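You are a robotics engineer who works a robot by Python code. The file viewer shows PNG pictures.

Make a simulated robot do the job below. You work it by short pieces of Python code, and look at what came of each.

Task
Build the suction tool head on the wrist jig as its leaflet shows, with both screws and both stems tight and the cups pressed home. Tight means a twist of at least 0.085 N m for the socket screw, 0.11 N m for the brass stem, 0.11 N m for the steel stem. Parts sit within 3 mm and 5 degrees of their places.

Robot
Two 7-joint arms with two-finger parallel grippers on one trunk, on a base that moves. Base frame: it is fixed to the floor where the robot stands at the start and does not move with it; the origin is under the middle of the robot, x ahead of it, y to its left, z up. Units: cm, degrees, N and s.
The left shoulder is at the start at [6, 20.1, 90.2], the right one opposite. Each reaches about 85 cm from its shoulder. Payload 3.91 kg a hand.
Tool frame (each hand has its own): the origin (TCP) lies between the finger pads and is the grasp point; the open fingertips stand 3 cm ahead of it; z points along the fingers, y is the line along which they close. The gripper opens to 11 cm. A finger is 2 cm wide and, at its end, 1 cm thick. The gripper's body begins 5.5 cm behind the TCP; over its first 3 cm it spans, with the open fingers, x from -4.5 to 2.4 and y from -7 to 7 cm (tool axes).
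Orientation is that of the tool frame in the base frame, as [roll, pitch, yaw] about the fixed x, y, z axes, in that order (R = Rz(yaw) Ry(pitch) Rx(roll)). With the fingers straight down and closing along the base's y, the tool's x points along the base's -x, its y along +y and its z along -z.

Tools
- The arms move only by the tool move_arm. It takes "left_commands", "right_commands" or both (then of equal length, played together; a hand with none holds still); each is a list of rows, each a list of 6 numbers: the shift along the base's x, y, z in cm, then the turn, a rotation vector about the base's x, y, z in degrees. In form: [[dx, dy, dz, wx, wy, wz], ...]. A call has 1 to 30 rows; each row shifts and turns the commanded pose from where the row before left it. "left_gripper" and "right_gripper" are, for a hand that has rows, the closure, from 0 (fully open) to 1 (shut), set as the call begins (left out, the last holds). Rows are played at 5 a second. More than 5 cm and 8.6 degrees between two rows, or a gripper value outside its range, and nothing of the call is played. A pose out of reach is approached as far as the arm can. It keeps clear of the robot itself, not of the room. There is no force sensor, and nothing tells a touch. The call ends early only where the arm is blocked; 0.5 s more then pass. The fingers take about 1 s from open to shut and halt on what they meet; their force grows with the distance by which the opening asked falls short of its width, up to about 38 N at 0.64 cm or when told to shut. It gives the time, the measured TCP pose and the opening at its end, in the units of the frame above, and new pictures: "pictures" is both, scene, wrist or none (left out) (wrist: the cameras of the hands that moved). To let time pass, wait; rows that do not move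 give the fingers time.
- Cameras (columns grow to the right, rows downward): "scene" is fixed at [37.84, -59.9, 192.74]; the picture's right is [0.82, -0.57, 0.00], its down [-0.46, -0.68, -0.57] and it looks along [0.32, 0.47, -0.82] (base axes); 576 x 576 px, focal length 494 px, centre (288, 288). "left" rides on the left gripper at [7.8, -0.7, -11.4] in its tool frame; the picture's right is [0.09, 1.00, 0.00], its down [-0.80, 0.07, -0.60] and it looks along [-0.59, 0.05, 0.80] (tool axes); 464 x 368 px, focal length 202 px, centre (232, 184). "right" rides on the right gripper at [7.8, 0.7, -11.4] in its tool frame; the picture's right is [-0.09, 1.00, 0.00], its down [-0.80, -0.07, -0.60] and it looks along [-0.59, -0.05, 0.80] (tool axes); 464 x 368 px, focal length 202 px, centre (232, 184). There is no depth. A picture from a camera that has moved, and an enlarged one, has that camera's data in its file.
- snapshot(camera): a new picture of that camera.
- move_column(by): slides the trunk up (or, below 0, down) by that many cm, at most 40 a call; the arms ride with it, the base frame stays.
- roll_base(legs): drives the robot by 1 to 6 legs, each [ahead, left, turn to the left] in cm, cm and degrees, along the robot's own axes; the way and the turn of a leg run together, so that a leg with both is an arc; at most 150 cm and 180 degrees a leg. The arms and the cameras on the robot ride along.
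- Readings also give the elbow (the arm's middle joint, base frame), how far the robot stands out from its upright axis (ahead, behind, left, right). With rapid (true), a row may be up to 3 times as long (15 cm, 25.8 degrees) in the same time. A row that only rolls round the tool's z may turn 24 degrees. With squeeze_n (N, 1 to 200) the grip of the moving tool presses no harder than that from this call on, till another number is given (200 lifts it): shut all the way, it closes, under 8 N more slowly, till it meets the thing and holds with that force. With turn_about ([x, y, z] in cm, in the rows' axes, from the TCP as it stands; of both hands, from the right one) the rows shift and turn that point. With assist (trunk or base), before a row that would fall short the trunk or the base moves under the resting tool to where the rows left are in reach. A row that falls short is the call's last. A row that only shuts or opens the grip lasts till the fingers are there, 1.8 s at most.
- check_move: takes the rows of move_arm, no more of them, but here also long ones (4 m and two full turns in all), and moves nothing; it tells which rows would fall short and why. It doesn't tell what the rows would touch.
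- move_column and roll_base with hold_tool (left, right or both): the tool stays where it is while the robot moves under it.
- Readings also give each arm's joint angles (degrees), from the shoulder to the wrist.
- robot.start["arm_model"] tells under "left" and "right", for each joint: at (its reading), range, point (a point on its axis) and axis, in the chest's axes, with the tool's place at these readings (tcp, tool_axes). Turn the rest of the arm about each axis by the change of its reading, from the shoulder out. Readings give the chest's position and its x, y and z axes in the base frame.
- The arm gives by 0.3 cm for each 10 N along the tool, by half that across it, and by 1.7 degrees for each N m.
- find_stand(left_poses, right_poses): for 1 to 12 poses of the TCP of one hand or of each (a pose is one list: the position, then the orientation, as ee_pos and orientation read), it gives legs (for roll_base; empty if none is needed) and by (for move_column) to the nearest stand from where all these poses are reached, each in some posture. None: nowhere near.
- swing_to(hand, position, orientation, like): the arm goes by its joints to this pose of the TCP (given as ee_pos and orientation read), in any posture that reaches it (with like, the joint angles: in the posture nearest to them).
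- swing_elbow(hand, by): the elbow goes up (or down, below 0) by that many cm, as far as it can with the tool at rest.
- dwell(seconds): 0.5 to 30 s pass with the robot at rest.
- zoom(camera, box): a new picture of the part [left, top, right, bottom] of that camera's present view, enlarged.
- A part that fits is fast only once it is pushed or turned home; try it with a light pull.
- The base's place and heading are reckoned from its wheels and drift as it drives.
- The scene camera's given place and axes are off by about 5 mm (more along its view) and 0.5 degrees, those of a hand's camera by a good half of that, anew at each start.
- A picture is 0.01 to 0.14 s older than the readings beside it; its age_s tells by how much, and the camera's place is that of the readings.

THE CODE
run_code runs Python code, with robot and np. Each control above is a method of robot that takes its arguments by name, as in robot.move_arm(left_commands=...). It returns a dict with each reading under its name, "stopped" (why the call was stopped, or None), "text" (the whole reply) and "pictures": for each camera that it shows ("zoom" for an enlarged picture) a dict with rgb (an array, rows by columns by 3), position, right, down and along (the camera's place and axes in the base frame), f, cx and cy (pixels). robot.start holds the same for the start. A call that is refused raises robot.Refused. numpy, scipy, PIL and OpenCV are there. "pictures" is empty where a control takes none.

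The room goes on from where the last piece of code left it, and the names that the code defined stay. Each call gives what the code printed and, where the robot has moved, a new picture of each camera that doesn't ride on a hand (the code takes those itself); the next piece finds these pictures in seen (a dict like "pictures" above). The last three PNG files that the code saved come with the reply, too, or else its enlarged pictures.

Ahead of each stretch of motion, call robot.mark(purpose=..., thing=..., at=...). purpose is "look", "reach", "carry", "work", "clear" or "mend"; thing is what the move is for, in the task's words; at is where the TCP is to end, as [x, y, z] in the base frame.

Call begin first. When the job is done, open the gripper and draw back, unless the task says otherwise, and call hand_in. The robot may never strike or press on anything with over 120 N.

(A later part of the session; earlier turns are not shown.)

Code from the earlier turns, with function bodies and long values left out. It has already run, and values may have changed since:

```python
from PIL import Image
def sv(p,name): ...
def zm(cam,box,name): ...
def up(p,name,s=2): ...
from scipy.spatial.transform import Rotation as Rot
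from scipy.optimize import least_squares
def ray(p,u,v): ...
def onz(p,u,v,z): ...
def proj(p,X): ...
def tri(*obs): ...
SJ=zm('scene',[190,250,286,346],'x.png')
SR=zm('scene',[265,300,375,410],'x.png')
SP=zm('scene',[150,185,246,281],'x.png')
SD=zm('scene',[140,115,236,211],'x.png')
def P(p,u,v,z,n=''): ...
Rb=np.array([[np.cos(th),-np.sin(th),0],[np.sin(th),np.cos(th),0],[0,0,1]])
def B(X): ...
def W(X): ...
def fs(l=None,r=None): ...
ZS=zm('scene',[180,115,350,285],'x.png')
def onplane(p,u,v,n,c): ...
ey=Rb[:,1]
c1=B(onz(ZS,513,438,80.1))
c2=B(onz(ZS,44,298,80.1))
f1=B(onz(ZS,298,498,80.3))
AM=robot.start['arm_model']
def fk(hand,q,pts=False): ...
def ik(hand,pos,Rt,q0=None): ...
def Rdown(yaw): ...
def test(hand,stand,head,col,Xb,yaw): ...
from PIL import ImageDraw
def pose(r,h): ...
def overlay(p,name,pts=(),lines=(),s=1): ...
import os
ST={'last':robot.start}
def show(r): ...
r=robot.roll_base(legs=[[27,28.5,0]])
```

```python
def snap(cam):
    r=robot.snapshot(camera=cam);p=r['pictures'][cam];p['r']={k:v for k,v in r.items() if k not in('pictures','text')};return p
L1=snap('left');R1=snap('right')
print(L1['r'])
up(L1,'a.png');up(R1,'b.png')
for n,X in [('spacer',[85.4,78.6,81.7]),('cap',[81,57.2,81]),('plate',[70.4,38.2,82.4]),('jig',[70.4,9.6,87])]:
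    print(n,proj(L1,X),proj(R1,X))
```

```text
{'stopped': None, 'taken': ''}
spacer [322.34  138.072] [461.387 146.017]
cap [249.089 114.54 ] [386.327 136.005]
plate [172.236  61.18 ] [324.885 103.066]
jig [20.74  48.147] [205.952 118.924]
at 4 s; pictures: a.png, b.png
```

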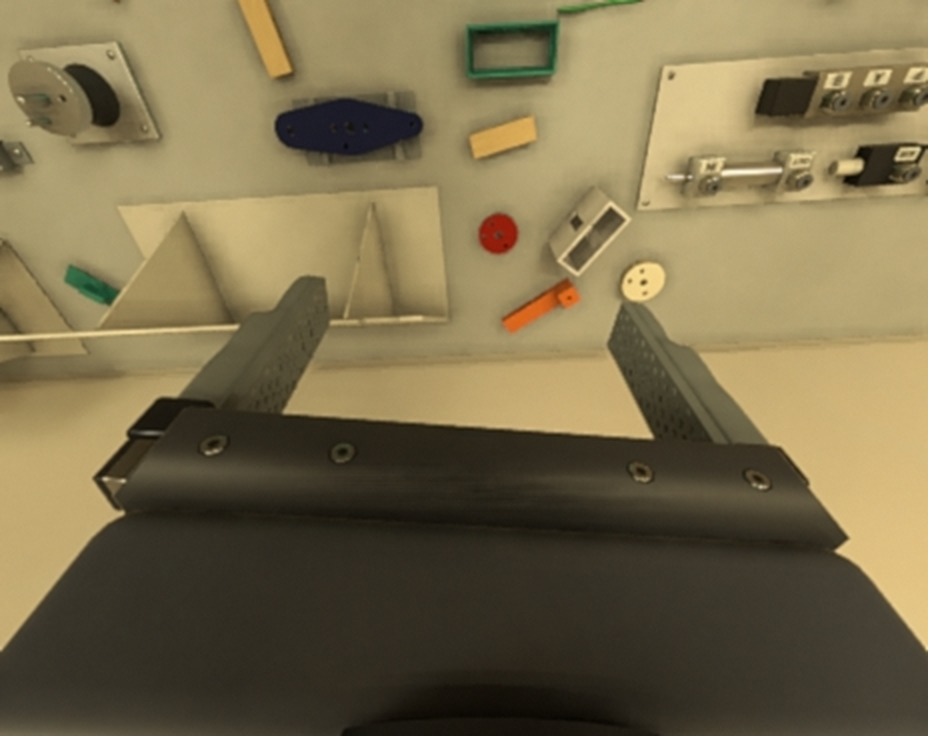

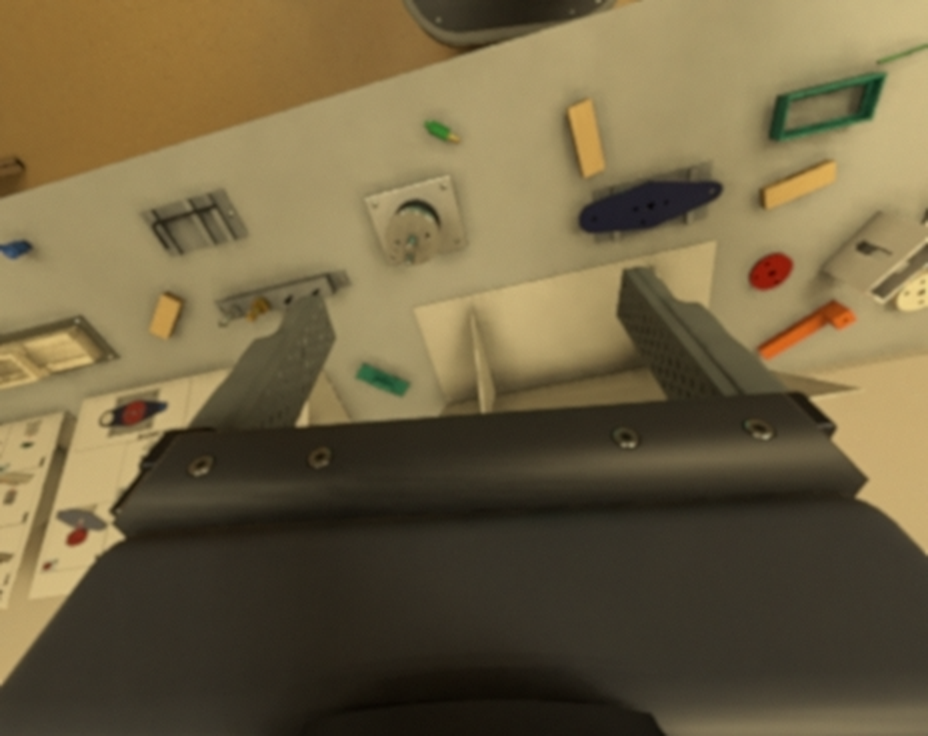

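```python
PIC={}
def zat(cam,base,X,key,mag=6,name=None):
    u,v=proj(base,X);H,Wd=base['rgb'].shape[:2];w=Wd/mag;h=H/mag
    l=min(max(u-w/2,0),Wd-w);t=min(max(v-h/2,0),H-h)
    p=robot.zoom(camera=cam,box=[float(l),float(t),float(l+w),float(t+h)])['pictures']['zoom'];p['cam']=cam;p['key']=key;p['rd']={k:v for k,v in ST['last'].items() if k not in('pictures','text')}
    PIC[key]=p
    if name: up(p,name)
    return p
def sheet(ps,name,s=1,cols=2):
    ims=[Image.fromarray(p['rgb'] if isinstance(p,dict) else p) for p in ps]
    ims=[im.resize((int(im.width*s),int(im.height*s)),Image.LANCZOS) for im in ims]
    w=max(i.width for i in ims);h=max(i.height for i in ims);rows=(len(ims)+cols-1)//cols
    S=Image.new('RGB',(w*cols,h*rows))
    for i,im in enumerate(ims):S.paste(im,((i%cols)*w,(i//cols)*h))
    S.save(name)
pl,Rl=pose(ST['last'],'left')
a=[zat('left',L1,X,'L1'+n) for n,X in [('spacer',[85.4,78.6,81.7]),('cap',[81,57.2,81]),('plate',[70.4,38.2,82.4]),('jig',[70.4,9.6,86])]]
sheet(a,'a.png',1.5)
b=[zat('right',R1,X,'R1'+n) for n,X in [('jig',[70.4,9.6,86]),('rack',[78.5,-11,84]),('plate',[70.4,38.2,82.4]),('cap',[81,57.2,81])]]
sheet(b,'b.png',1.5)
c=[zat('left',L1,pl+Rl@np.array([0,y,2.0]),'L1f%d'%i,mag=4) for i,y in enumerate((-5.7,5.7))]
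sheet(c,'c.png',1.5)
print({k:v for k,v in a[0].items() if k not in('rgb','rd')})
```

```text
{'position': array([ 64.41,  51.11, 135.27]), 'right': array([-0.092,  0.996, -0.   ]), 'down': array([0.801, 0.074, 0.594]), 'along': array([ 0.591,  0.054, -0.805]), 'f': 1214.7, 'cx': -310.3, 'cy': 459.8, 'age_s': 0.032, 'cam': 'left', 'key': 'L1spacer'}
at 4 s; pictures: a.png, b.png, c.png
```

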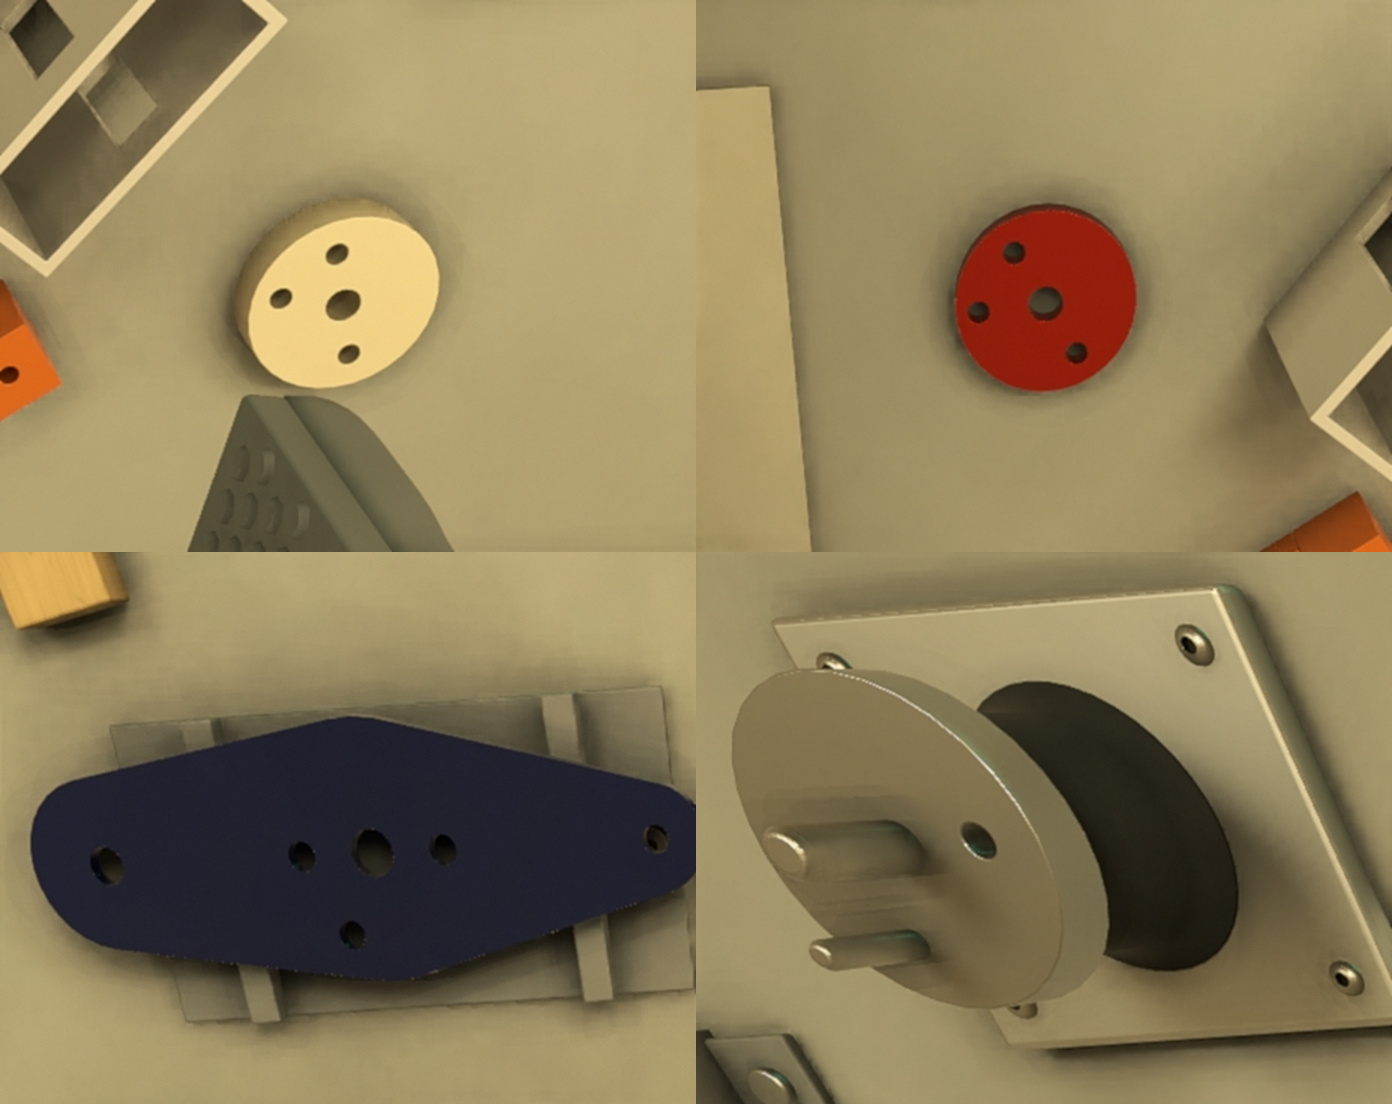

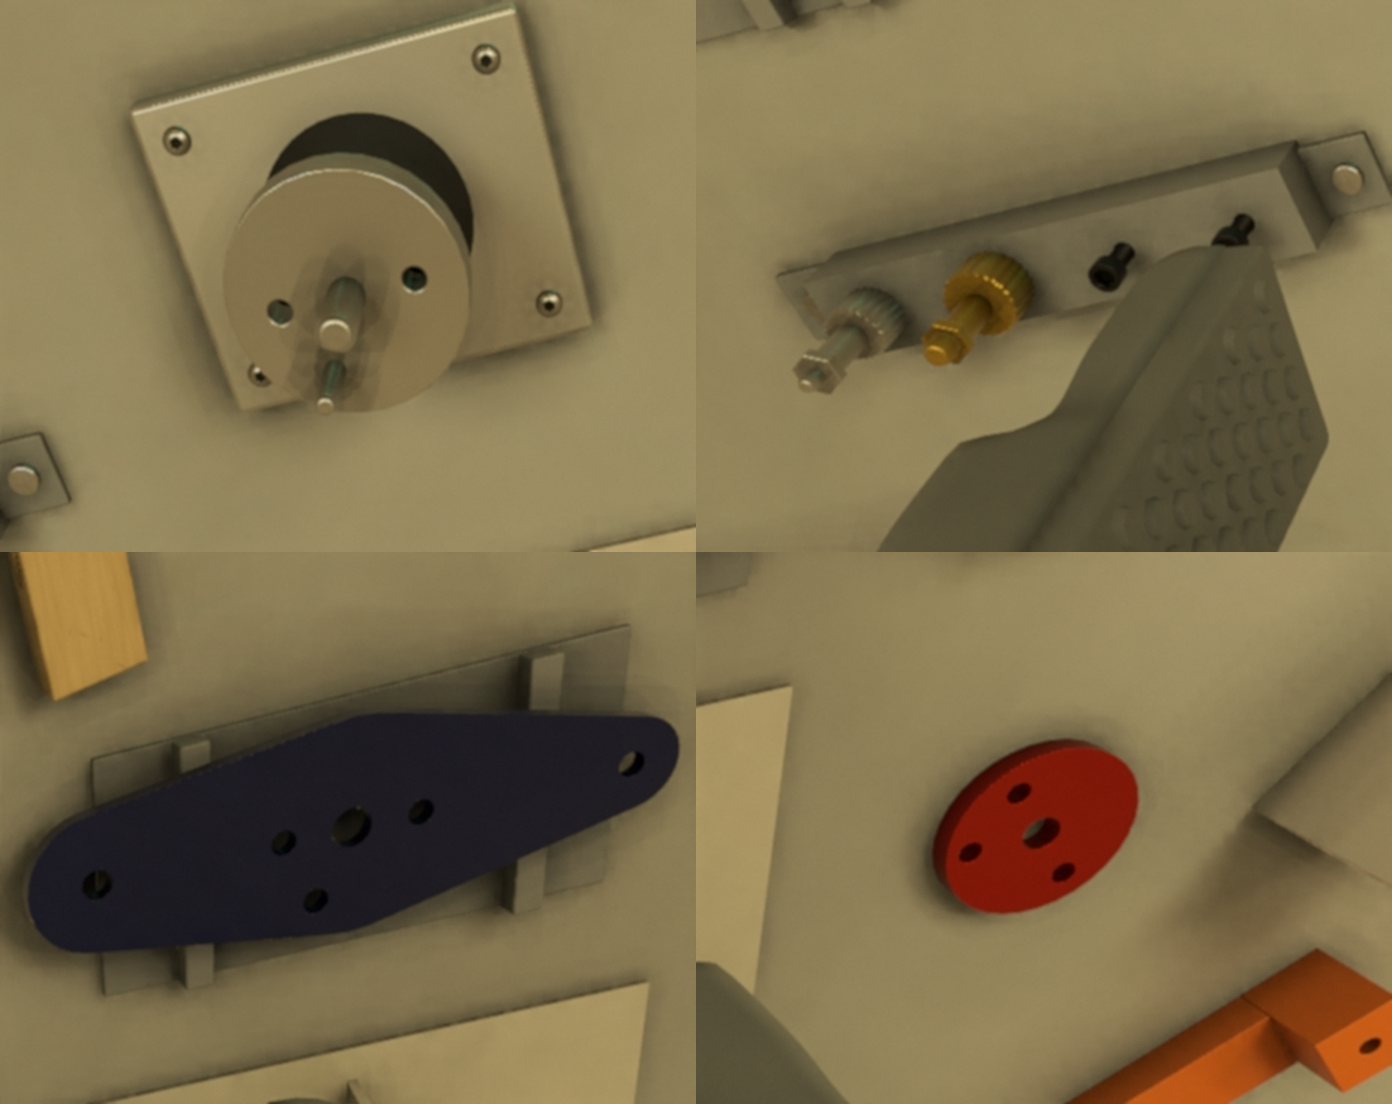

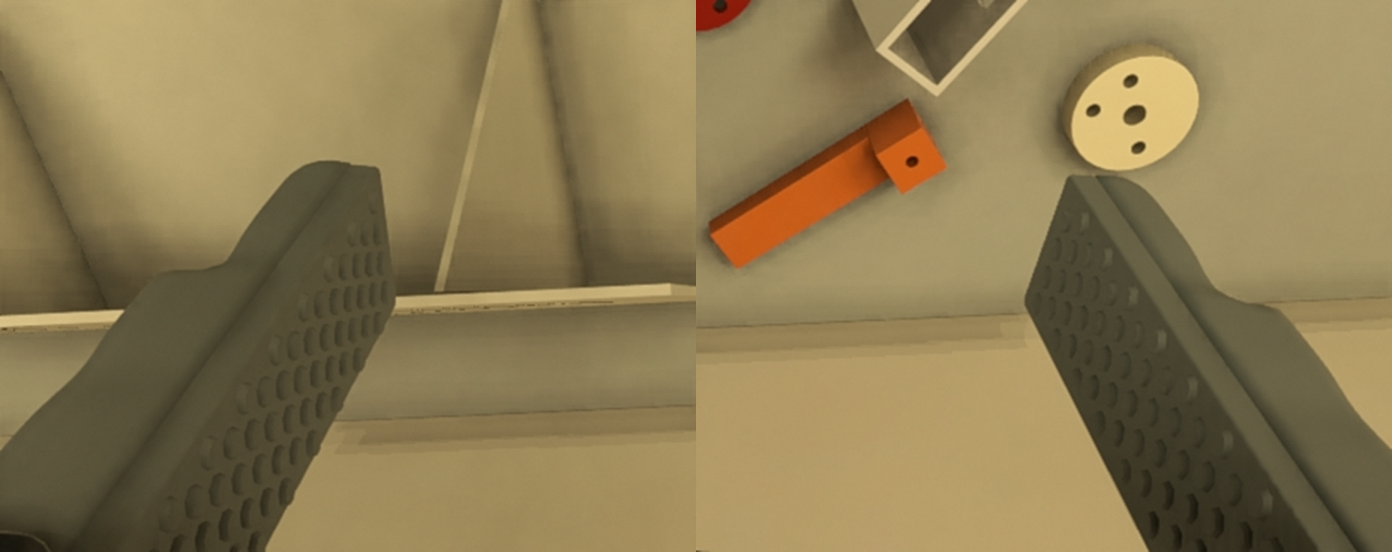

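```python
def cur(h='left'):
    return pose(ST['last'],h)
def ease(n):
    t=np.linspace(0,1,n+1)
    a=min(0.35,2.0/n) if n>2 else 0
    if a==0: return t
    v=1/(1-a)
    return np.where(t<a,v*t*t/(2*a),np.where(t>1-a,1-v*(1-t)**2/(2*a),v*(t-a/2)))
def path_rows(p0,R0,pts,R1,step=4.0,astep=7.5,n=None,sm=True):
    P_=np.array([p0]+[np.array(x,float) for x in pts])
    if sm and len(P_)>2:
        for _ in range(3):
            Q=[P_[0]]
            for i in range(len(P_)-1):
                a,b=P_[i],P_[i+1]
                if i>0:Q.append(.75*a+.25*b)
                if i<len(P_)-2:Q.append(.25*a+.75*b)
            Q.append(P_[-1]);P_=np.array(Q)
    s=np.r_[0,np.cumsum(np.linalg.norm(np.diff(P_,axis=0),axis=1))]+np.arange(len(P_))*1e-9
    rv=np.degrees(Rot.from_matrix(R1@R0.T).as_rotvec()) if not (isinstance(R1,np.ndarray) and R1.shape==(3,)) else R1
    if n is None:
        n=1
        while np.diff(ease(n)).max()*s[-1]>step or np.diff(ease(n)).max()*np.linalg.norm(rv)>astep: n+=1
    e=ease(n)
    X=np.stack([np.interp(e*s[-1],s,P_[:,k]) for k in range(3)],1)
    return [[float(x) for x in np.r_[X[i+1]-X[i],rv*(e[i+1]-e[i])]] for i in range(n)]
def yawof(R_): 
    return float(np.degrees(np.arctan2(-R_[1,0],-R_[0,0])))
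pl,Rl=cur('left');pr,Rr=cur('right')
rowsL=path_rows(pl,Rl,[[82,72,106]],Rdown(-40),n=13)
rowsR=path_rows(pr,Rr,[[56,-10,116],[43,-17,102]],Rr,n=13)
print(np.abs(np.array(rowsR)).max(0),np.linalg.norm(np.array(rowsR)[:,:3],axis=1).max())
print(robot.check_move(left_commands=rowsL,right_commands=rowsR)['text'])
rows2=rowsL+path_rows(np.array([82,72,106.]),Rdown(-40),[[85.4,78.6,92]],Rdown(-60))+[[0,0,-4.3,0,0,0]]*2
print(robot.check_move(left_commands=rows2)['text'])
```

```text
[2.712 3.994 2.921 0.    0.    0.   ] 4.245229123520025
every row is in reach
every row is in reach
at 4 s; pictures: scene
```

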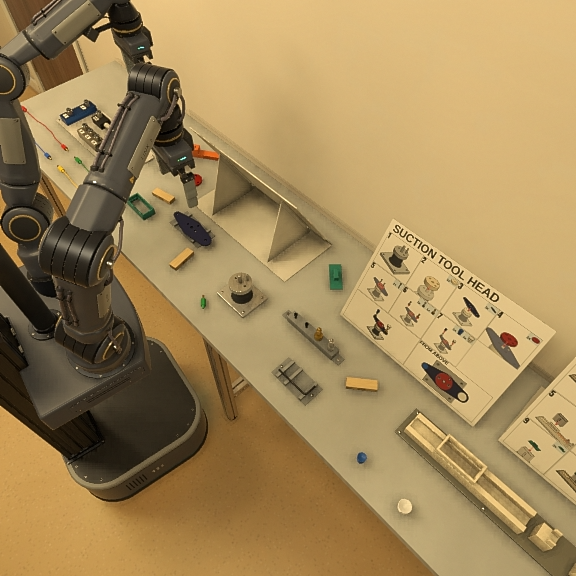

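```python
robot.mark(purpose='reach',thing='spacer',at=[85.4,78.6,83.4])
r=robot.move_arm(left_commands=rowsL,right_commands=rowsR,left_gripper=0.25,pictures='wrist');show(r)
print(r['right_ee_pos'],r['right_joint angles'],r['chest position'],r['robot x, y, heading'])
L2=r['pictures']['left'];up(L2,'a.png')
pl,Rl=cur()
a=[zat('left',L2,X,'L2'+n) for n,X in [('spacer',[85.4,78.6,81.7]),('cap',[81,57.2,81]),('plate',[70.4,38.2,82.4])]]
a+=[zat('left',L2,pl+Rl@np.array([0,y,2.5]),'L2f%d'%i) for i,y in enumerate((-4.1,4.1))]
sheet(a,'b.png',1,cols=3)
```

```text
t 8.1 stopped None L [82.04, 71.87, 106.11] [-179.9, 0.0, 140.0] w 8.3 q [14.7, 35.2, 0.5, 45.1, -19.8, 94.4, -57.0] el [52.14, 62.63, 124.26]
[42.95, -16.79, 102.1] [-1.4, -32.2, -34.7, 115.3, -35.2, 82.1, -28.7] [27.66, 28.24, 100.15] [27.26, 28.4, 0.3]
at 8 s; pictures: scene, a.png, b.png
```

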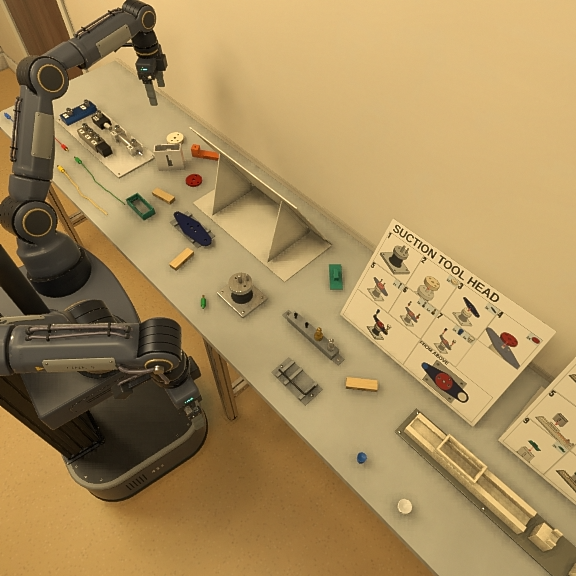

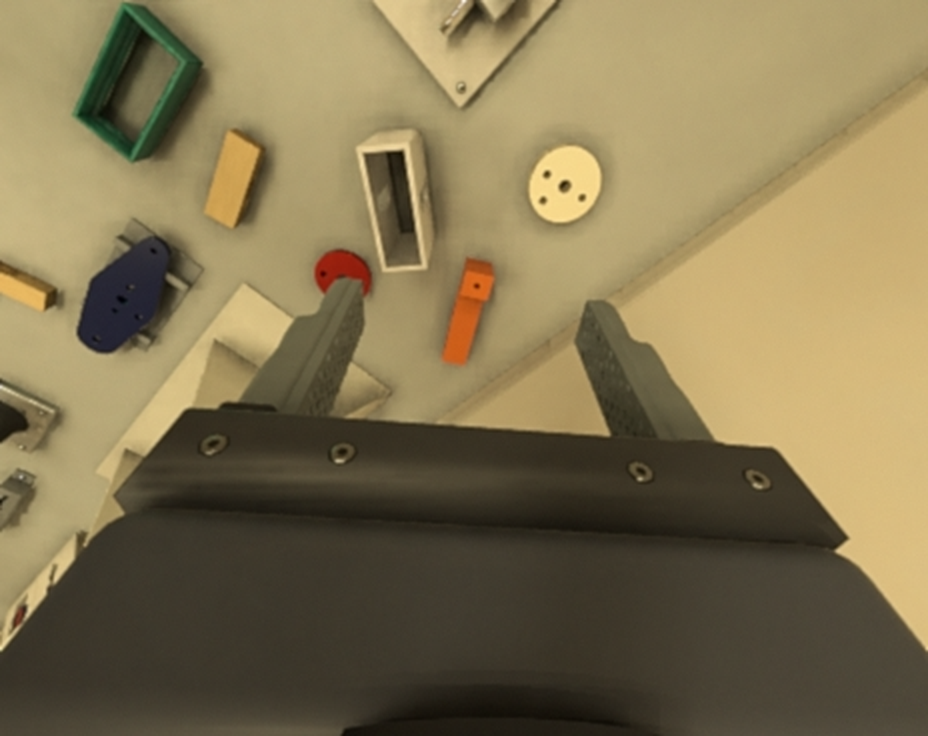

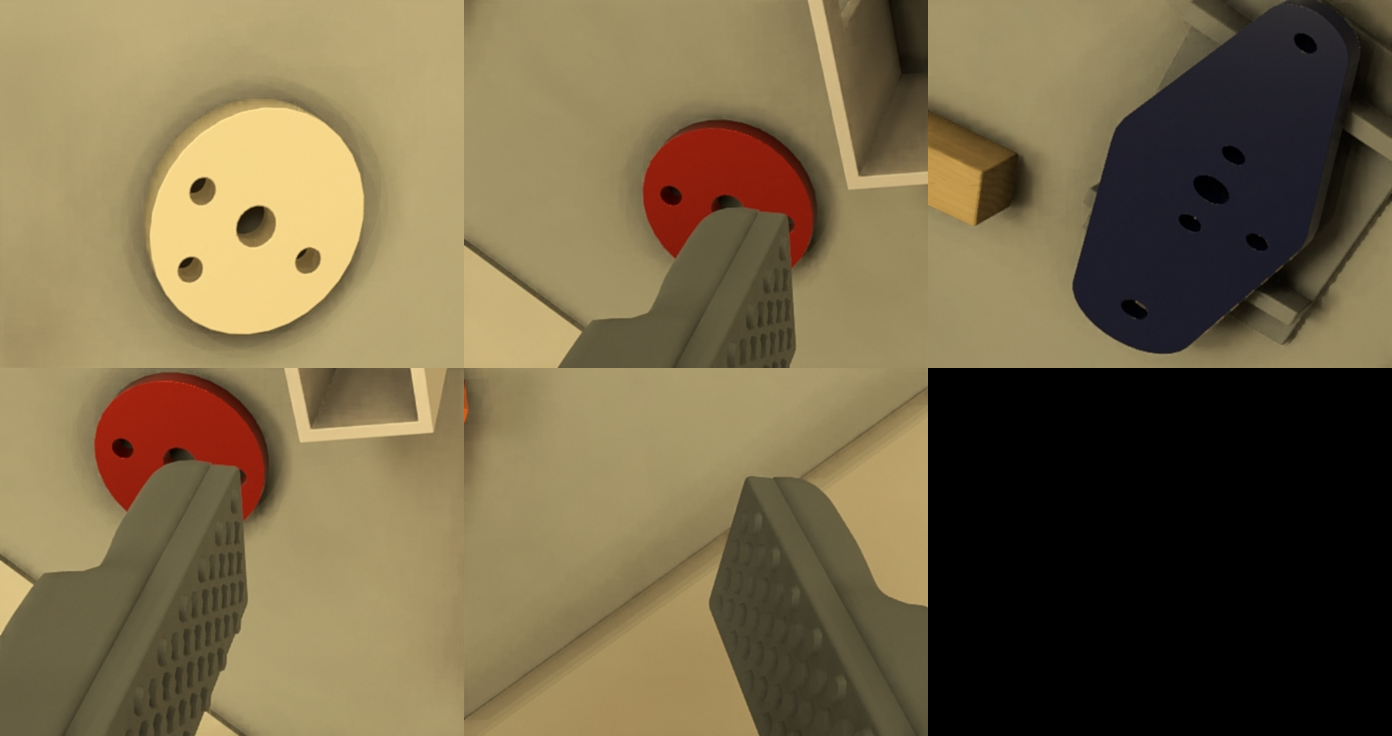

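```python
from scipy.ndimage import map_coordinates,gaussian_filter
def samp(p,uv):
    if '_s' not in p: p['_s']=gaussian_filter(p['rgb'].astype(float),(0.7,0.7,0))
    return np.stack([map_coordinates(p['_s'][...,c],[uv[...,1]-.5,uv[...,0]-.5],order=1,mode='nearest') for c in range(3)],-1)
def fitcirc(p,C,r0,d=0.12,sign=0,ang=None,it=3,fixr=False,ch=None):
    # circle in horizontal plane; sign +1: brighter outside
    C=np.array(C,float);r=r0
    A=np.radians(np.arange(0,360,5) if ang is None else np.asarray(ang,float));U=np.stack([np.cos(A),np.sin(A),0*A],1)
    for k in range(it):
        dd=d if k==0 else max(d*0.5,0.04)
        s=np.linspace(-dd,dd,61)
        X=C+U[:,None,:]*(r+s)[None,:,None];uv=proj(p,X);I=samp(p,uv)
        G=np.gradient(I,axis=1)
        g=np.linalg.norm(G,axis=2) if sign==0 else sign*(G.sum(2) if ch is None else G@np.array(ch,float))
        g=gaussian_filter(g,(0,1.5));j=g.argmax(1);w=g.max(1)
        H,Wd=p['rgb'].shape[:2];e=uv[np.arange(len(A)),j]
        ok=(j>1)&(j<59)&(w>0.25*np.median(w))&(e[:,0]>1)&(e[:,0]<Wd-1)&(e[:,1]>1)&(e[:,1]<H-1)
        E=(C+U*(r+s[j])[:,None])[ok]
        f=lambda x:np.linalg.norm(E[:,:2]-x[:2],axis=1)-(r0 if fixr else x[2])
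        o=least_squares(f,[C[0],C[1],r],loss='cauchy',f_scale=0.008)
        C[:2]=o.x[:2];r=r0 if fixr else o.x[2]
    res=f(o.x)
    return dict(C=C,r=r,uv=proj(p,C),sd=float(np.median(np.abs(res))*1.48),n=int((np.abs(res)<0.025).sum()),E=E)
def circ(C,r,n=72):
    A=np.linspace(0,2*np.pi,n+1);return np.asarray(C)+r*np.stack([np.cos(A),np.sin(A),0*A],1)
OBS={}  # (view,feature)->(pic,u,v)
def meas(key,feat,uv,z,r0,**k):
    p=PIC[key];f=fitcirc(p,onz(p,uv[0],uv[1],z),r0,**k);OBS[(key,feat)]=(p,*f['uv']);print(key,feat,f['C'],'r %.3f sd %.3f n %d'%(f['r'],f['sd'],f['n']));return f
PIC['SD']=SD;PIC['SJ']=SJ;PIC['SP']=SP;PIC['SR']=SR
zs=81.5
for key,pts in [('L1spacer',[(343/1.5,304/1.5),(337/1.5,254/1.5),(349/1.5,354/1.5),(281/1.5,298/1.5)]),('L2spacer',[(256,226),(202,191),(308,260),(190,269)]),('SD',[(210,136),(191,153),(229,118),(226,154)])]:
    for n,uv,r0 in zip(('sp_c','sp_a','sp_b','sp_p'),pts,(.5,.32,.32,.32)): meas(key,n,uv,zs,r0,sign=1)
    meas(key,'sp_rim',pts[0],zs,2.8,sign=-1,d=.25)
for n in ('sp_c','sp_a','sp_b','sp_p'):
    print(n,tri(OBS[('L1spacer',n)],OBS[('L2spacer',n)]),tri(OBS[('SD',n)],OBS[('L2spacer',n)]))
```

```text
L1spacer sp_c [86.444 78.904 81.5  ] r 0.528 sd 0.013 n 64
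L1spacer sp_a [84.804 78.109 81.5  ] r 0.335 sd 0.014 n 69
L1spacer sp_b [88.087 79.694 81.5  ] r 0.334 sd 0.016 n 57
L1spacer sp_p [86.412 76.866 81.5  ] r 0.335 sd 0.012 n 61
L1spacer sp_rim [86.437 78.897 81.5  ] r 2.921 sd 0.007 n 71
L2spacer sp_c [86.805 78.669 81.5  ] r 0.535 sd 0.006 n 72
L2spacer sp_a [85.158 77.877 81.5  ] r 0.347 sd 0.005 n 72
L2spacer sp_b [88.45  79.457 81.5  ] r 0.349 sd 0.006 n 72
L2spacer sp_p [86.769 76.63  81.5  ] r 0.347 sd 0.006 n 72
L2spacer sp_rim [86.802 78.666 81.5  ] r 2.924 sd 0.006 n 72
SD sp_c [85.47  78.861 81.5  ] r 0.524 sd 0.019 n 60
SD sp_a [83.831 78.065 81.5  ] r 0.332 sd 0.016 n 58
SD sp_b [87.103 79.674 81.5  ] r 0.337 sd 0.014 n 54
SD sp_p [85.449 76.836 81.5  ] r 0.332 sd 0.017 n 55
SD sp_rim [85.462 78.857 81.5  ] r 2.907 sd 0.014 n 67
sp_c (array([86.478, 78.677, 81.913]), [0.19582162684635718, 0.1958216268463251]) (array([86.049, 78.697, 81.783]), [0.6421091208460119, 0.6421091208460052])
sp_a (array([84.867, 77.904, 81.86 ]), [0.1959968425941063, 0.19599684259411204]) (array([84.438, 77.936, 81.717]), [0.64642190444424, 0.6464219044442011])
sp_b (array([88.084, 79.443, 81.969]), [0.19255364565694758, 0.19255364565696545]) (array([87.644, 79.449, 81.869]), [0.6388958775234548, 0.6388958775234056])
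sp_p (array([86.449, 76.663, 81.898]), [0.19257839073888836, 0.1925783907389179]) (array([86.023, 76.683, 81.778]), [0.6343915781449369, 0.6343915781449685])
at 8 s; pictures: none, as the robot has not moved
```

```python
def go(pts,yaw=None,R1=None,grip=None,step=4.0,astep=7.5,n=None,extra=0,pic=True,**k):
    p0,R0=cur()
    if 'cmd' in ST: p0,R0=ST['cmd']
    pts=[pts] if np.ndim(pts)==1 else pts
    if R1 is None: R1=R0 if yaw is None else Rdown(yaw)
    rows=path_rows(p0,R0,pts,R1,step,astep,n)+[[0.]*6]*extra
    if grip is not None:k['left_gripper']=float(grip)
    r=robot.move_arm(left_commands=rows,pictures='wrist' if pic else 'none',**k);show(r)
    ST['cmd']=(np.array(pts[-1],float),R1)
    pm,Rm=cur();print('  rows',len(rows),'err',pm-ST['cmd'][0],np.degrees(Rot.from_matrix(Rm@R1.T).as_rotvec()))
    if r['stopped'] or 'short' in r['text']: print(r['text'][:600])
    if pic: ST['pic']=r['pictures']['left']
    return r
ST['cmd']=(np.array([82,72,106.]),Rdown(-40))
r=go([[86,78,98],[86.5,78.65,89]],yaw=-60)
L3=ST['pic'];up(L3,'a.png')
pl,Rl=cur()
a=[zat('left',L3,X,'L3'+n,mag=m) for n,X,m in [('spacer',[86.5,78.65,81.7],4),('cap',[82,57.2,81],6),('plate',[71,38.2,82.4],6)]]
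sheet(a,'b.png',1,cols=3)
```

```text
t 10.0 stopped None L [86.43, 78.63, 88.94] [-180.0, -0.1, 120.0] w 8.3 q [25.9, 54.3, 2.8, 37.0, -20.7, 80.8, -82.9] el [58.05, 66.64, 114.63]
  rows 7 err [-0.07 -0.02 -0.06] [0.087 0.05  0.   ]
at 10 s; pictures: scene, a.png, b.png
```

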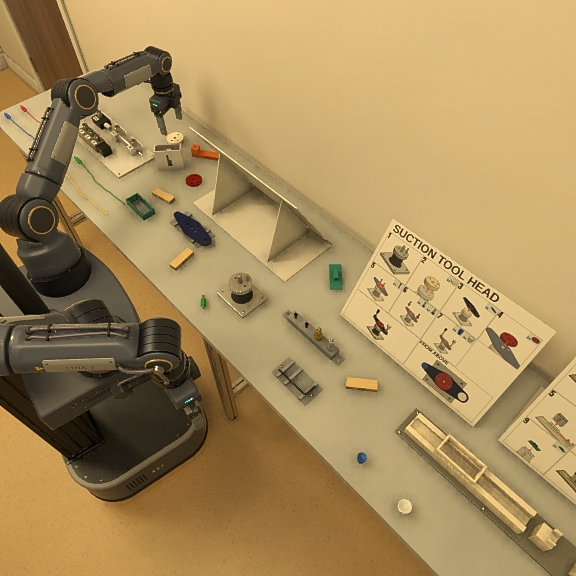

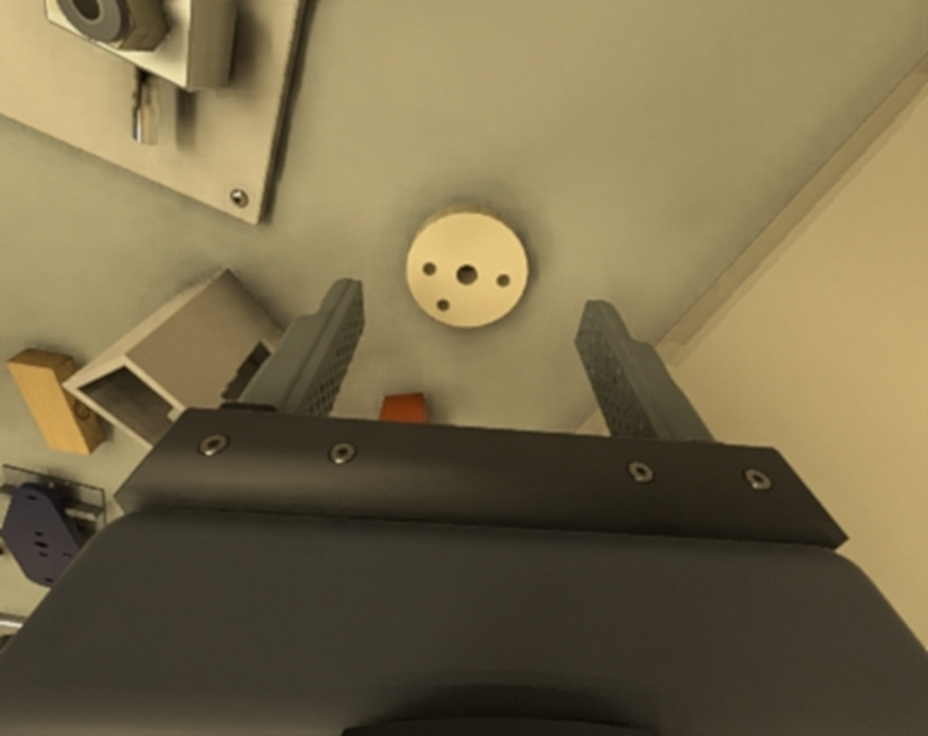

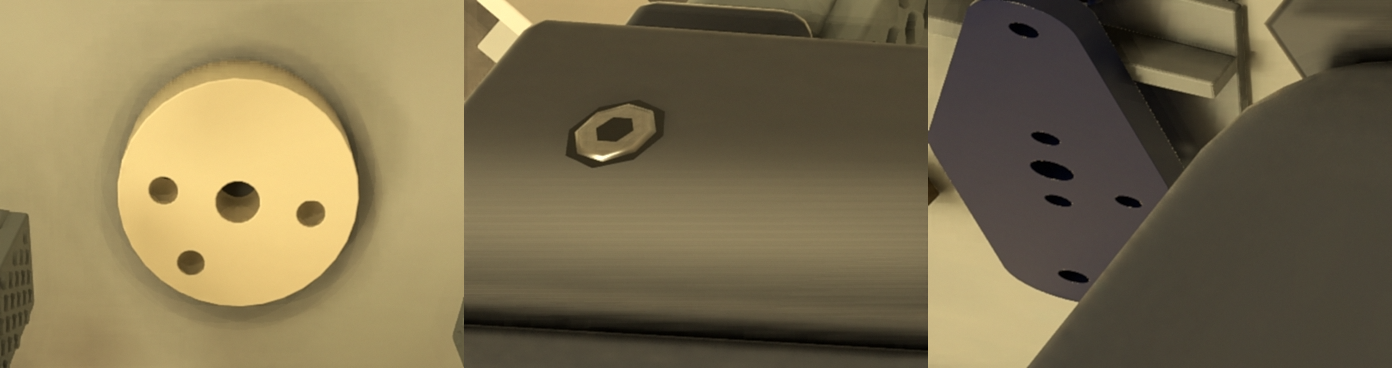

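```python
import io,contextlib
def quiet(f,*a,**k):
    with contextlib.redirect_stdout(io.StringIO()): return f(*a,**k)
for n,uv,r0 in zip(('sp_c','sp_a','sp_b','sp_p'),[(238,202),(163,190),(311,213),(191,262)],(.53,.34,.34,.34)): meas('L3spacer',n,uv,81.8,r0,sign=1)
meas('L3spacer','sp_rim',(238,202),81.8,2.9,sign=-1,d=.25)
for key,s,pts in [('L1plate',1.5,[(107,313),(302,304),(372,300),(443,297),(656,287),(353,383)]),('L2plate',1,[(206,309),(262,223),(283,190),(305,155),(377,43),(329,242)]),
   ('L3plate',1,[(145,276),(130,201),(124,170),(117,138),(95,30),(200,202)]),('R1plate',1.5,[(97,332),(284,291),(351,275),(421,259),(631,211),(315,348)]),('SP',1,[(332,330),(270,273),(248,253),(227,233),(163,175),(289,245)])]:
    for n,uv,r0 in zip(('pl_w','pl_b','pl_c','pl_a','pl_n','pl_p'),pts,(.4,.34,.53,.34,.33,.34)): meas(key,n,np.array(uv)/s,82.4,r0,sign=1,ch=(-.5,-.5,1.5),d=.1)
for key,s,pts in [('L1cap',1.5,[(349,304),(318,253),(380,353),(282,312)]),('R1cap',1.5,[(345,280),(323,241),(367,320),(274,300)]),('SD',1,[(322,386),(310,409),(335,365),(347,404)]),('L2cap',1,[None,(206,195),None,None])]:
    for n,uv,r0 in zip(('cp_c','cp_a','cp_b','cp_p'),pts,(.53,.34,.34,.34)):
        if uv: meas(key,n,np.array(uv)/s,81.0,r0,sign=1,ch=(1,-1,0))
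for key,s,d_ in [('L1jig',1.5,dict(j_pin=(91,299),j_sp=(125,402),j_a=(282,288),j_s1=(494,93),j_s2=(648,426))),('R1jig',1.5,dict(j_pin=(335,334),j_sp=(325,404),j_a=(414,279),j_b=(279,312),j_s1=(486,60),j_s2=(549,303),j_s3=(176,142))),('SJ',1,dict(j_pin=(296,153),j_sp=(342,149),j_a=(275,168),j_b=(329,216),j_s1=(192,251),j_s3=(319,371)))]:
    for n,uv in d_.items(): OBS[(key,n)]=(PIC[key],uv[0]/s,uv[1]/s)
FING=[(PIC['L1f0'],379/1.5,168/1.5,-1,1,10.98),(PIC['L1f0'],396/1.5,303/1.5,-1,-1,10.98),(PIC['L1f1'],375/1.5,177/1.5,1,1,10.98),(PIC['L1f1'],330/1.5,303/1.5,1,-1,10.98),
      (PIC['L2f0'],240,98,-1,1,8.3),(PIC['L2f0'],247,236,-1,-1,8.3),(PIC['L2f1'],283,109,1,1,8.3),(PIC['L2f1'],245,236,1,-1,8.3)]
for p,u,v,sy,sx,w in FING:
    p0,R0_=pose(p['rd'],'left');o,d=ray(p,u,v);o=R0_.T@(o-p0);d=R0_.T@d;print(sy,sx,w,o+d*(3-o[2])/d[2])
for k in('L1spacer','L2spacer','L3spacer'):
    p=PIC[k];p0,R0_=pose(p['rd'],'left');print(R0_.T@(p['position']-p0),R0_.T@p['right'],R0_.T@p['along'])
```

```text
L3spacer sp_c [86.86  78.381 81.8  ] r 0.535 sd 0.005 n 72
L3spacer sp_a [85.223 77.601 81.8  ] r 0.349 sd 0.003 n 72
L3spacer sp_b [88.495 79.168 81.8  ] r 0.347 sd 0.003 n 72
L3spacer sp_p [86.826 76.36  81.8  ] r 0.347 sd 0.004 n 72
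L3spacer sp_rim [86.862 78.389 81.8  ] r 2.906 sd 0.007 n 71
L1plate pl_w [71.787 32.092 82.4  ] r 0.404 sd 0.015 n 67
L1plate pl_b [71.124 37.002 82.4  ] r 0.321 sd 0.011 n 70
L1plate pl_c [70.878 38.762 82.4  ] r 0.514 sd 0.009 n 69
L1plate pl_a [70.641 40.531 82.4  ] r 0.322 sd 0.010 n 67
L1plate pl_n [69.924 45.844 82.4  ] r 0.301 sd 0.010 n 64
L1plate pl_p [72.771 38.124 82.4  ] r 0.320 sd 0.015 n 65
L2plate pl_w [72.343 32.779 82.4  ] r 0.395 sd 0.015 n 51
L2plate pl_b [71.677 37.597 82.4  ] r 0.319 sd 0.010 n 67
L2plate pl_c [71.433 39.34  82.4  ] r 0.503 sd 0.011 n 67
L2plate pl_a [71.197 41.082 82.4  ] r 0.320 sd 0.010 n 70
L2plate pl_n [70.476 46.313 82.4  ] r 0.303 sd 0.011 n 71
L2plate pl_p [73.313 38.692 82.4  ] r 0.319 sd 0.011 n 66
L3plate pl_w [72.728 33.056 82.4  ] r 0.384 sd 0.019 n 54
L3plate pl_b [72.057 37.87  82.4  ] r 0.312 sd 0.017 n 56
L3plate pl_c [71.821 39.596 82.4  ] r 0.502 sd 0.015 n 54
L3plate pl_a [71.584 41.332 82.4  ] r 0.315 sd 0.014 n 63
L3plate pl_n [70.858 46.535 82.4  ] r 0.297 sd 0.012 n 65
L3plate pl_p [73.676 38.938 82.4  ] r 0.310 sd 0.015 n 57
R1plate pl_w [71.361 31.631 82.4  ] r 0.391 sd 0.016 n 65
R1plate pl_b [70.647 36.545 82.4  ] r 0.319 sd 0.013 n 69
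R1plate pl_c [70.385 38.317 82.4  ] r 0.504 sd 0.010 n 62
R1plate pl_a [70.132 40.082 82.4  ] r 0.312 sd 0.014 n 64
R1plate pl_n [69.338 45.343 82.4  ] r 0.313 sd 0.021 n 51
R1plate pl_p [72.283 37.681 82.4  ] r 0.311 sd 0.016 n 66
SP pl_w [71.145 31.148 82.4  ] r 0.410 sd 0.015 n 59
SP pl_b [70.428 36.106 82.4  ] r 0.318 sd 0.017 n 60
SP pl_c [70.174 37.881 82.4  ] r 0.518 sd 0.014 n 60
SP pl_a [69.924 39.669 82.4  ] r 0.320 sd 0.016 n 62
SP pl_n [69.154 45.029 82.4  ] r 0.297 sd 0.019 n 52
SP pl_p [72.089 37.253 82.4  ] r 0.325 sd 0.013 n 61
L1cap cp_c [81.812 57.38  81.   ] r 0.508 sd 0.010 n 66
L1cap cp_a [80.413 56.239 81.   ] r 0.313 sd 0.011 n 68
L1cap cp_b [83.209 58.53  81.   ] r 0.308 sd 0.019 n 67
L1cap cp_p [82.248 55.406 81.   ] r 0.309 sd 0.013 n 69
R1cap cp_c [81.161 57.197 81.   ] r 0.501 sd 0.016 n 52
R1cap cp_a [79.784 56.058 81.   ] r 0.300 sd 0.017 n 57
R1cap cp_b [82.553 58.348 81.   ] r 0.290 sd 0.017 n 54
R1cap cp_p [81.63  55.255 81.   ] r 0.293 sd 0.021 n 61
SD cp_c [81.038 57.092 81.   ] r 0.510 sd 0.016 n 60
SD cp_a [79.648 55.94  81.   ] r 0.309 sd 0.010 n 54
SD cp_b [82.43  58.254 81.   ] r 0.307 sd 0.017 n 51
SD cp_p [81.503 55.127 81.   ] r 0.315 sd 0.018 n 52
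L2cap cp_a [80.819 56.264 81.   ] r 0.320 sd 0.009 n 71
-1 1 10.98 [ 1.019 -5.478  3.   ]
-1 -1 10.98 [-0.945 -5.476  3.   ]
1 1 10.98 [0.945 6.074 3.   ]
1 -1 10.98 [-1.04   6.072  3.   ]
-1 1 8.3 [ 0.959 -4.039  3.   ]
-1 -1 8.3 [-1.061 -4.063  3.   ]
1 1 8.3 [0.89  4.671 3.   ]
1 -1 8.3 [-1.086  4.666  3.   ]
[  7.814  -0.789 -11.346] [0.087 0.996 0.   ] [-0.593  0.051  0.804]
[  7.664  -0.811 -11.359] [ 0.088  0.996 -0.003] [-0.589  0.054  0.806]
[  7.602  -0.553 -11.307] [0.087 0.996 0.002] [-0.594  0.05   0.803]
at 10 s; pictures: none, as the robot has not moved
```

```python
def camR(p): 
    M=np.array([p['right'],p['down'],p['along']],float).T; U,_,Vt=np.linalg.svd(M); return U@Vt
def mountnom(s):
    a=np.radians(5.0)*s;b=np.radians(36.5)
    rt=np.array([np.sin(a),np.cos(a),0]);al=np.array([-np.sin(b)*np.cos(a),np.sin(b)*np.sin(a),np.cos(b)]);dn=np.cross(al,rt)
    return np.array([7.8*1.0,-0.68*s,-11.37]),np.array([rt,dn,al]).T
MN={'left':mountnom(1),'right':mountnom(-1)};print(MN['left'])
def viewid(key): 
    import re
    if key[0]=='S': return 'S'
    return re.match(r'[LR]\d+',key).group(0)
def toolpose(p):
    h=p['cam'];p1,R1_=pose(p['rd'],h);t,Rm=MN[h];R2=camR(p)@Rm.T
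    Ra=Rot.from_matrix([R1_,R2]).mean().as_matrix();p2=np.array(p['position'])-Ra@t
    return (p1+p2)/2,Ra
def rv(w): return Rot.from_rotvec(np.radians(w)).as_matrix()
def pj(p,c,Rc,X):
    Y=Rc.T@(X-c);return np.array([p['cx']+p['f']*Y[0]/Y[2],p['cy']+p['f']*Y[1]/Y[2]])
FEAT={};VIEW={};HE={'left':np.zeros(6),'right':np.zeros(6)};CMD={}
SIG={'j_pin':1.5,'j_sp':1.5,'j_s1':2.5,'j_s2':2.5,'j_s3':2.5,'j_a':1.2,'j_b':1.2}
def BA(usef=True,verbose=True,skip=(),ztip=(3.0,0.05)):
    obs=[(viewid(k),n,o) for (k,n),o in OBS.items() if viewid(k) not in skip]
    cnt={}
    for v,n,o in obs: cnt.setdefault(n,set()).add(v)
    obs=[x for x in obs if len(cnt[x[1]])>1]
    fn=sorted({n for v,n,o in obs});vs=sorted({v for v,n,o in obs});vp={v:o[0] for v,n,o in obs}
    base={}
    for v in vs:
        if v=='S': base[v]=(np.array(vp[v]['position']),camR(vp[v]))
        else:
            a,Ra=toolpose(vp[v])
            if v in CMD: a=(2*a+CMD[v][0])/3;Ra=Rot.from_matrix([Ra,Ra,CMD[v][1]]).mean().as_matrix()
            base[v]=(a,Ra)
    x0=np.r_[HE['left'],HE['right'],[1.0,3.0,0.0],np.zeros(6*len(vs)),np.concatenate([FEAT[n] if n in FEAT else tri(*[o for v,m,o in obs if m==n])[0] for n in fn])]
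    def mount(x,h):
        e=x[:6] if h=='left' else x[6:12];t,Rm=MN[h];return t+Rm@e[:3],Rm@rv(e[3:])
    def cams(x):
        C={}
        for i,v in enumerate(vs):
            e=x[15+6*i:21+6*i];a,Ra=base[v];a=a+e[:3];Ra=rv(e[3:])@Ra
            if v=='S':C[v]=(a,Ra,None,None)
            else:
                t,Rm=mount(x,'left' if v[0]=='L' else 'right');C[v]=(a+Ra@t,Ra@Rm,a,Ra)
        return C
    o0=15+6*len(vs);ix={n:i for i,n in enumerate(fn)}
    def f(x,det=False):
        C=cams(x);F=x[o0:].reshape(-1,3);res=[]
        for v,n,(p,u,w) in obs: res+=list((pj(p,C[v][0],C[v][1],F[ix[n]])-(u,w))/SIG.get(n,0.5))
        t,Rm=mount(x,'left');fr=[]
        if usef:
            for p,u,w,sy,sx,wd in FING: fr+=list((pj(p,t,Rm,np.array([sx*x[12],sy*(wd/2+x[14]),x[13]]))-(u,w))/3)
        if det: return np.array(res).reshape(-1,2),np.array(fr)
        pr=list(x[:6]/[.3,.3,.5,.3,.3,.3])+list(x[6:12]/[.3,.3,.5,.3,.3,.3])+[(x[12]-1)/.1,(x[13]-ztip[0])/ztip[1],x[14]/.1]
        for i,v in enumerate(vs): pr+=list(x[15+6*i:21+6*i]/([1.5,1.5,1,.7,.7,.7] if v=='S' else [.06,.06,.06,.08,.08,.08]))
        return np.r_[res,fr,pr]
    s=least_squares(f,x0,loss='soft_l1',f_scale=2.0);x=s.x;sd=np.sqrt(np.diag(np.linalg.inv(s.jac.T@s.jac)))
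    HE['left']=x[:6];HE['right']=x[6:12];HE['mount']=mount(x,'left');HE['fing']=x[12:15]
    C=cams(x);VIEW.update(C)
    for n in fn:FEAT[n]=x[o0+3*ix[n]:o0+3*ix[n]+3]
    if verbose:
        print('cost',round(s.cost,1),'HE',x[:6],'sd',sd[:6]);print('mount',HE['mount'][0],'fing',x[12:15],sd[12:15],'R',x[6:12])
        for i,v in enumerate(vs):print(v,x[15+6*i:21+6*i])
        for n in fn:print(n,FEAT[n],sd[o0+3*ix[n]:o0+3*ix[n]+3])
        r1,r2=f(x,True);print('rms',r1.std(),'fing',np.round(r2,1));print([(v,n,np.round(e,1)) for (v,n,o),e in zip(obs,r1) if np.abs(e).max()>2.5])
CMD['L2']=(np.array([82,72,106.]),Rdown(-40));CMD['L3']=ST['cmd']
BA(usef=False);print('-----');BA(ztip=(3.0,0.5))
```

```text
(array([  7.8 ,  -0.68, -11.37]), array([[ 0.087, -0.801, -0.593],
       [ 0.996,  0.07 ,  0.052],
       [ 0.   , -0.595,  0.804]]))
cost 7.4 HE [-0.265  0.102  0.155 -0.052 -0.249 -0.164] sd [0.165 0.203 0.304 0.133 0.153 0.188]
mount [  7.603  -0.928 -11.306] fing [1. 3. 0.] [0.1  0.05 0.1 ] R [-0.217  0.197  0.316 -0.164 -0.059  0.454]
L1 [ 0.022  0.019 -0.001 -0.002 -0.025 -0.008]
L2 [-0.032 -0.014  0.037 -0.024  0.041  0.048]
L3 [ 0.001  0.002 -0.035  0.02  -0.022 -0.038]
R1 [ 0.008 -0.009  0.001  0.014 -0.009 -0.021]
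S [ 0.014  0.655 -0.463 -0.008 -0.129 -0.47 ]
cp_a [80.698 55.783 81.056] [0.147 0.137 0.32 ]
cp_b [83.488 58.065 81.059] [0.144 0.135 0.329]
cp_c [82.091 56.921 81.055] [0.146 0.136 0.327]
cp_p [82.527 54.951 81.072] [0.146 0.134 0.327]
j_a [70.668 11.237 87.218] [0.223 0.182 0.328]
j_b [71.201  7.665 87.267] [0.235 0.194 0.338]
j_pin [70.901  9.485 90.047] [0.225 0.187 0.327]
j_s1 [66.934 13.306 81.411] [0.233 0.194 0.347]
j_s2 [73.63  14.324 81.352] [0.228 0.208 0.397]
j_s3 [68.267  4.587 81.353] [0.262 0.22  0.393]
j_sp [72.818  8.835 89.634] [0.225 0.186 0.329]
pl_a [70.995 40.021 82.027] [0.174 0.149 0.315]
pl_b [71.478 36.456 82.029] [0.177 0.149 0.317]
pl_c [71.234 38.237 82.027] [0.175 0.149 0.316]
pl_n [70.264 45.367 82.021] [0.171 0.151 0.313]
pl_p [73.142 37.587 82.034] [0.173 0.146 0.317]
pl_w [72.152 31.498 82.026] [0.183 0.151 0.321]
sp_a [84.92  77.402 81.874] [0.153 0.152 0.339]
sp_b [88.165 78.962 81.886] [0.149 0.152 0.345]
sp_c [86.544 78.182 81.882] [0.15  0.152 0.342]
sp_p [86.511 76.171 81.879] [0.148 0.149 0.338]
sp_rim [86.546 78.183 81.869] [0.15  0.152 0.342]
rms 0.18837198611220918 fing []
[]
-----
cost 8.7 HE [-0.294  0.057  0.352 -0.044 -0.249 -0.274] sd [0.042 0.165 0.255 0.118 0.123 0.132]
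mount [  7.521  -0.95  -11.121] fing [0.96  2.659 0.043] [0.022 0.285 0.063] R [-0.216  0.221  0.502 -0.166 -0.063  0.35 ]
L1 [ 0.017  0.016 -0.    -0.001 -0.021 -0.011]
L2 [-0.03  -0.011  0.034 -0.017  0.038  0.046]
L3 [ 0.002  0.003 -0.032  0.012 -0.023 -0.04 ]
R1 [ 0.01  -0.009 -0.     0.011 -0.009 -0.018]
S [ 0.291  0.738 -0.548 -0.074 -0.118 -0.385]
cp_a [80.747 55.715 80.915] [0.091 0.08  0.291]
cp_b [83.533 57.999 80.914] [0.089 0.083 0.3  ]
cp_c [82.138 56.854 80.911] [0.091 0.083 0.298]
cp_p [82.577 54.887 80.931] [0.092 0.083 0.298]
j_a [70.795 11.199 87.118] [0.166 0.135 0.298]
j_b [71.332  7.63  87.172] [0.177 0.147 0.311]
j_pin [71.03   9.451 89.947] [0.167 0.14  0.297]
j_s1 [67.06  13.254 81.314] [0.176 0.145 0.318]
j_s2 [73.749 14.28  81.253] [0.178 0.173 0.369]
j_s3 [68.404  4.543 81.267] [0.205 0.174 0.368]
j_sp [72.947  8.804 89.535] [0.168 0.142 0.299]
pl_a [71.077 39.954 81.902] [0.118 0.089 0.287]
pl_b [71.565 36.393 81.906] [0.123 0.091 0.289]
pl_c [71.319 38.172 81.904] [0.121 0.09  0.288]
pl_n [70.339 45.294 81.893] [0.112 0.086 0.285]
pl_p [73.226 37.526 81.91 ] [0.12  0.09  0.289]
pl_w [72.246 31.441 81.907] [0.13  0.097 0.292]
sp_a [84.933 77.321 81.71 ] [0.081 0.084 0.307]
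sp_b [88.173 78.884 81.719] [0.082 0.086 0.313]
sp_c [86.554 78.102 81.716] [0.081 0.085 0.31 ]
sp_p [86.525 76.093 81.716] [0.08  0.083 0.306]
sp_rim [86.556 78.103 81.704] [0.081 0.085 0.31 ]
rms 0.19029655899979067 fing [ 0.  -0.1  0.   0.3 -0.2 -0.5 -0.3 -0.2 -0.3  0.5  0.3 -0.2  0.2 -0.2  0.1  0.2]
[]
at 10 s; pictures: none, as the robot has not moved
```

```python
BA(ztip=(2.9,0.1),verbose=False);print(HE);print({k:FEAT[k] for k in('sp_c','cp_c','pl_c','j_a','j_pin')})
def withcam(p,c,Rc):
    q=dict(p);q['position']=c;q['right'],q['down'],q['along']=Rc.T;return q
def cor(p):
    if isinstance(p,str):p=PIC[p]
    v=viewid(p['key']) if 'key' in p else 'S'
    if v in VIEW: return withcam(p,VIEW[v][0],VIEW[v][1])
    a,Ra=toolpose(p)
    if v in CMD: a=(2*a+CMD[v][0])/3;Ra=Rot.from_matrix([Ra,Ra,CMD[v][1]]).mean().as_matrix()
    t,Rm=HE['mount'];return withcam(p,a+Ra@t,Ra@Rm)
def intool(p):
    if isinstance(p,str):p=PIC[p]
    return withcam(p,*HE['mount'])
def ovs(items,name,s=2,cols=2):
    ims=[]
    for p,pts,lines in items:
        overlay(p,'/tmp/o.png',pts,lines,s);ims.append(np.array(Image.open('/tmp/o.png').convert('RGB')))
    os.remove('/tmp/o.png');sheet(ims,name,1,cols)
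c=FEAT['sp_c'];c2=FEAT['cp_c']
def arc(C,r,a0,a1):
    A=np.radians(np.linspace(a0,a1,20));return np.asarray(C)+r*np.stack([np.cos(A),np.sin(A),0*A],1)
ovs([(cor('L3spacer'),[],[arc(c-[0,0,h],2.9,100+i*15,110+i*15) for i,h in enumerate((1.2,1.4,1.6))]+[arc(c-[0,0,h],.535,60,180) for h in(1.4,)]),
     (cor(PIC['SD']),[],[arc(c2-[0,0,h],2.5,215+i*20,230+i*20) for i,h in enumerate((.6,.8,1.0))])],'a.png',s=2)
f=fitcirc(cor('L1cap'),c2,2.5,d=.2,sign=-1,ch=(1,-1,0),ang=np.arange(-60,120,4));print(f['C'],f['r'],f['sd'])
```

```text
{'left': array([-0.295, -0.06 ,  0.47 , -0.044, -0.247, -0.28 ]), 'right': array([-0.225,  0.141,  0.619, -0.14 , -0.068,  0.344]), 'mount': (array([  7.544,  -0.954, -10.956]), array([[ 0.089, -0.8  , -0.594],
       [ 0.996,  0.075,  0.048],
       [ 0.006, -0.595,  0.803]])), 'fing': array([0.963, 2.868, 0.058])}
{'sp_c': array([86.541, 78.114, 81.531]), 'cp_c': array([82.124, 56.856, 80.731]), 'pl_c': array([71.302, 38.167, 81.729]), 'j_a': array([70.783, 11.183, 86.944]), 'j_pin': array([71.019,  9.436, 89.775])}
[82.12  56.846 80.731] 2.6856176136082732 0.0068759898201060385
at 10 s; pictures: none, as the robot has not moved
```

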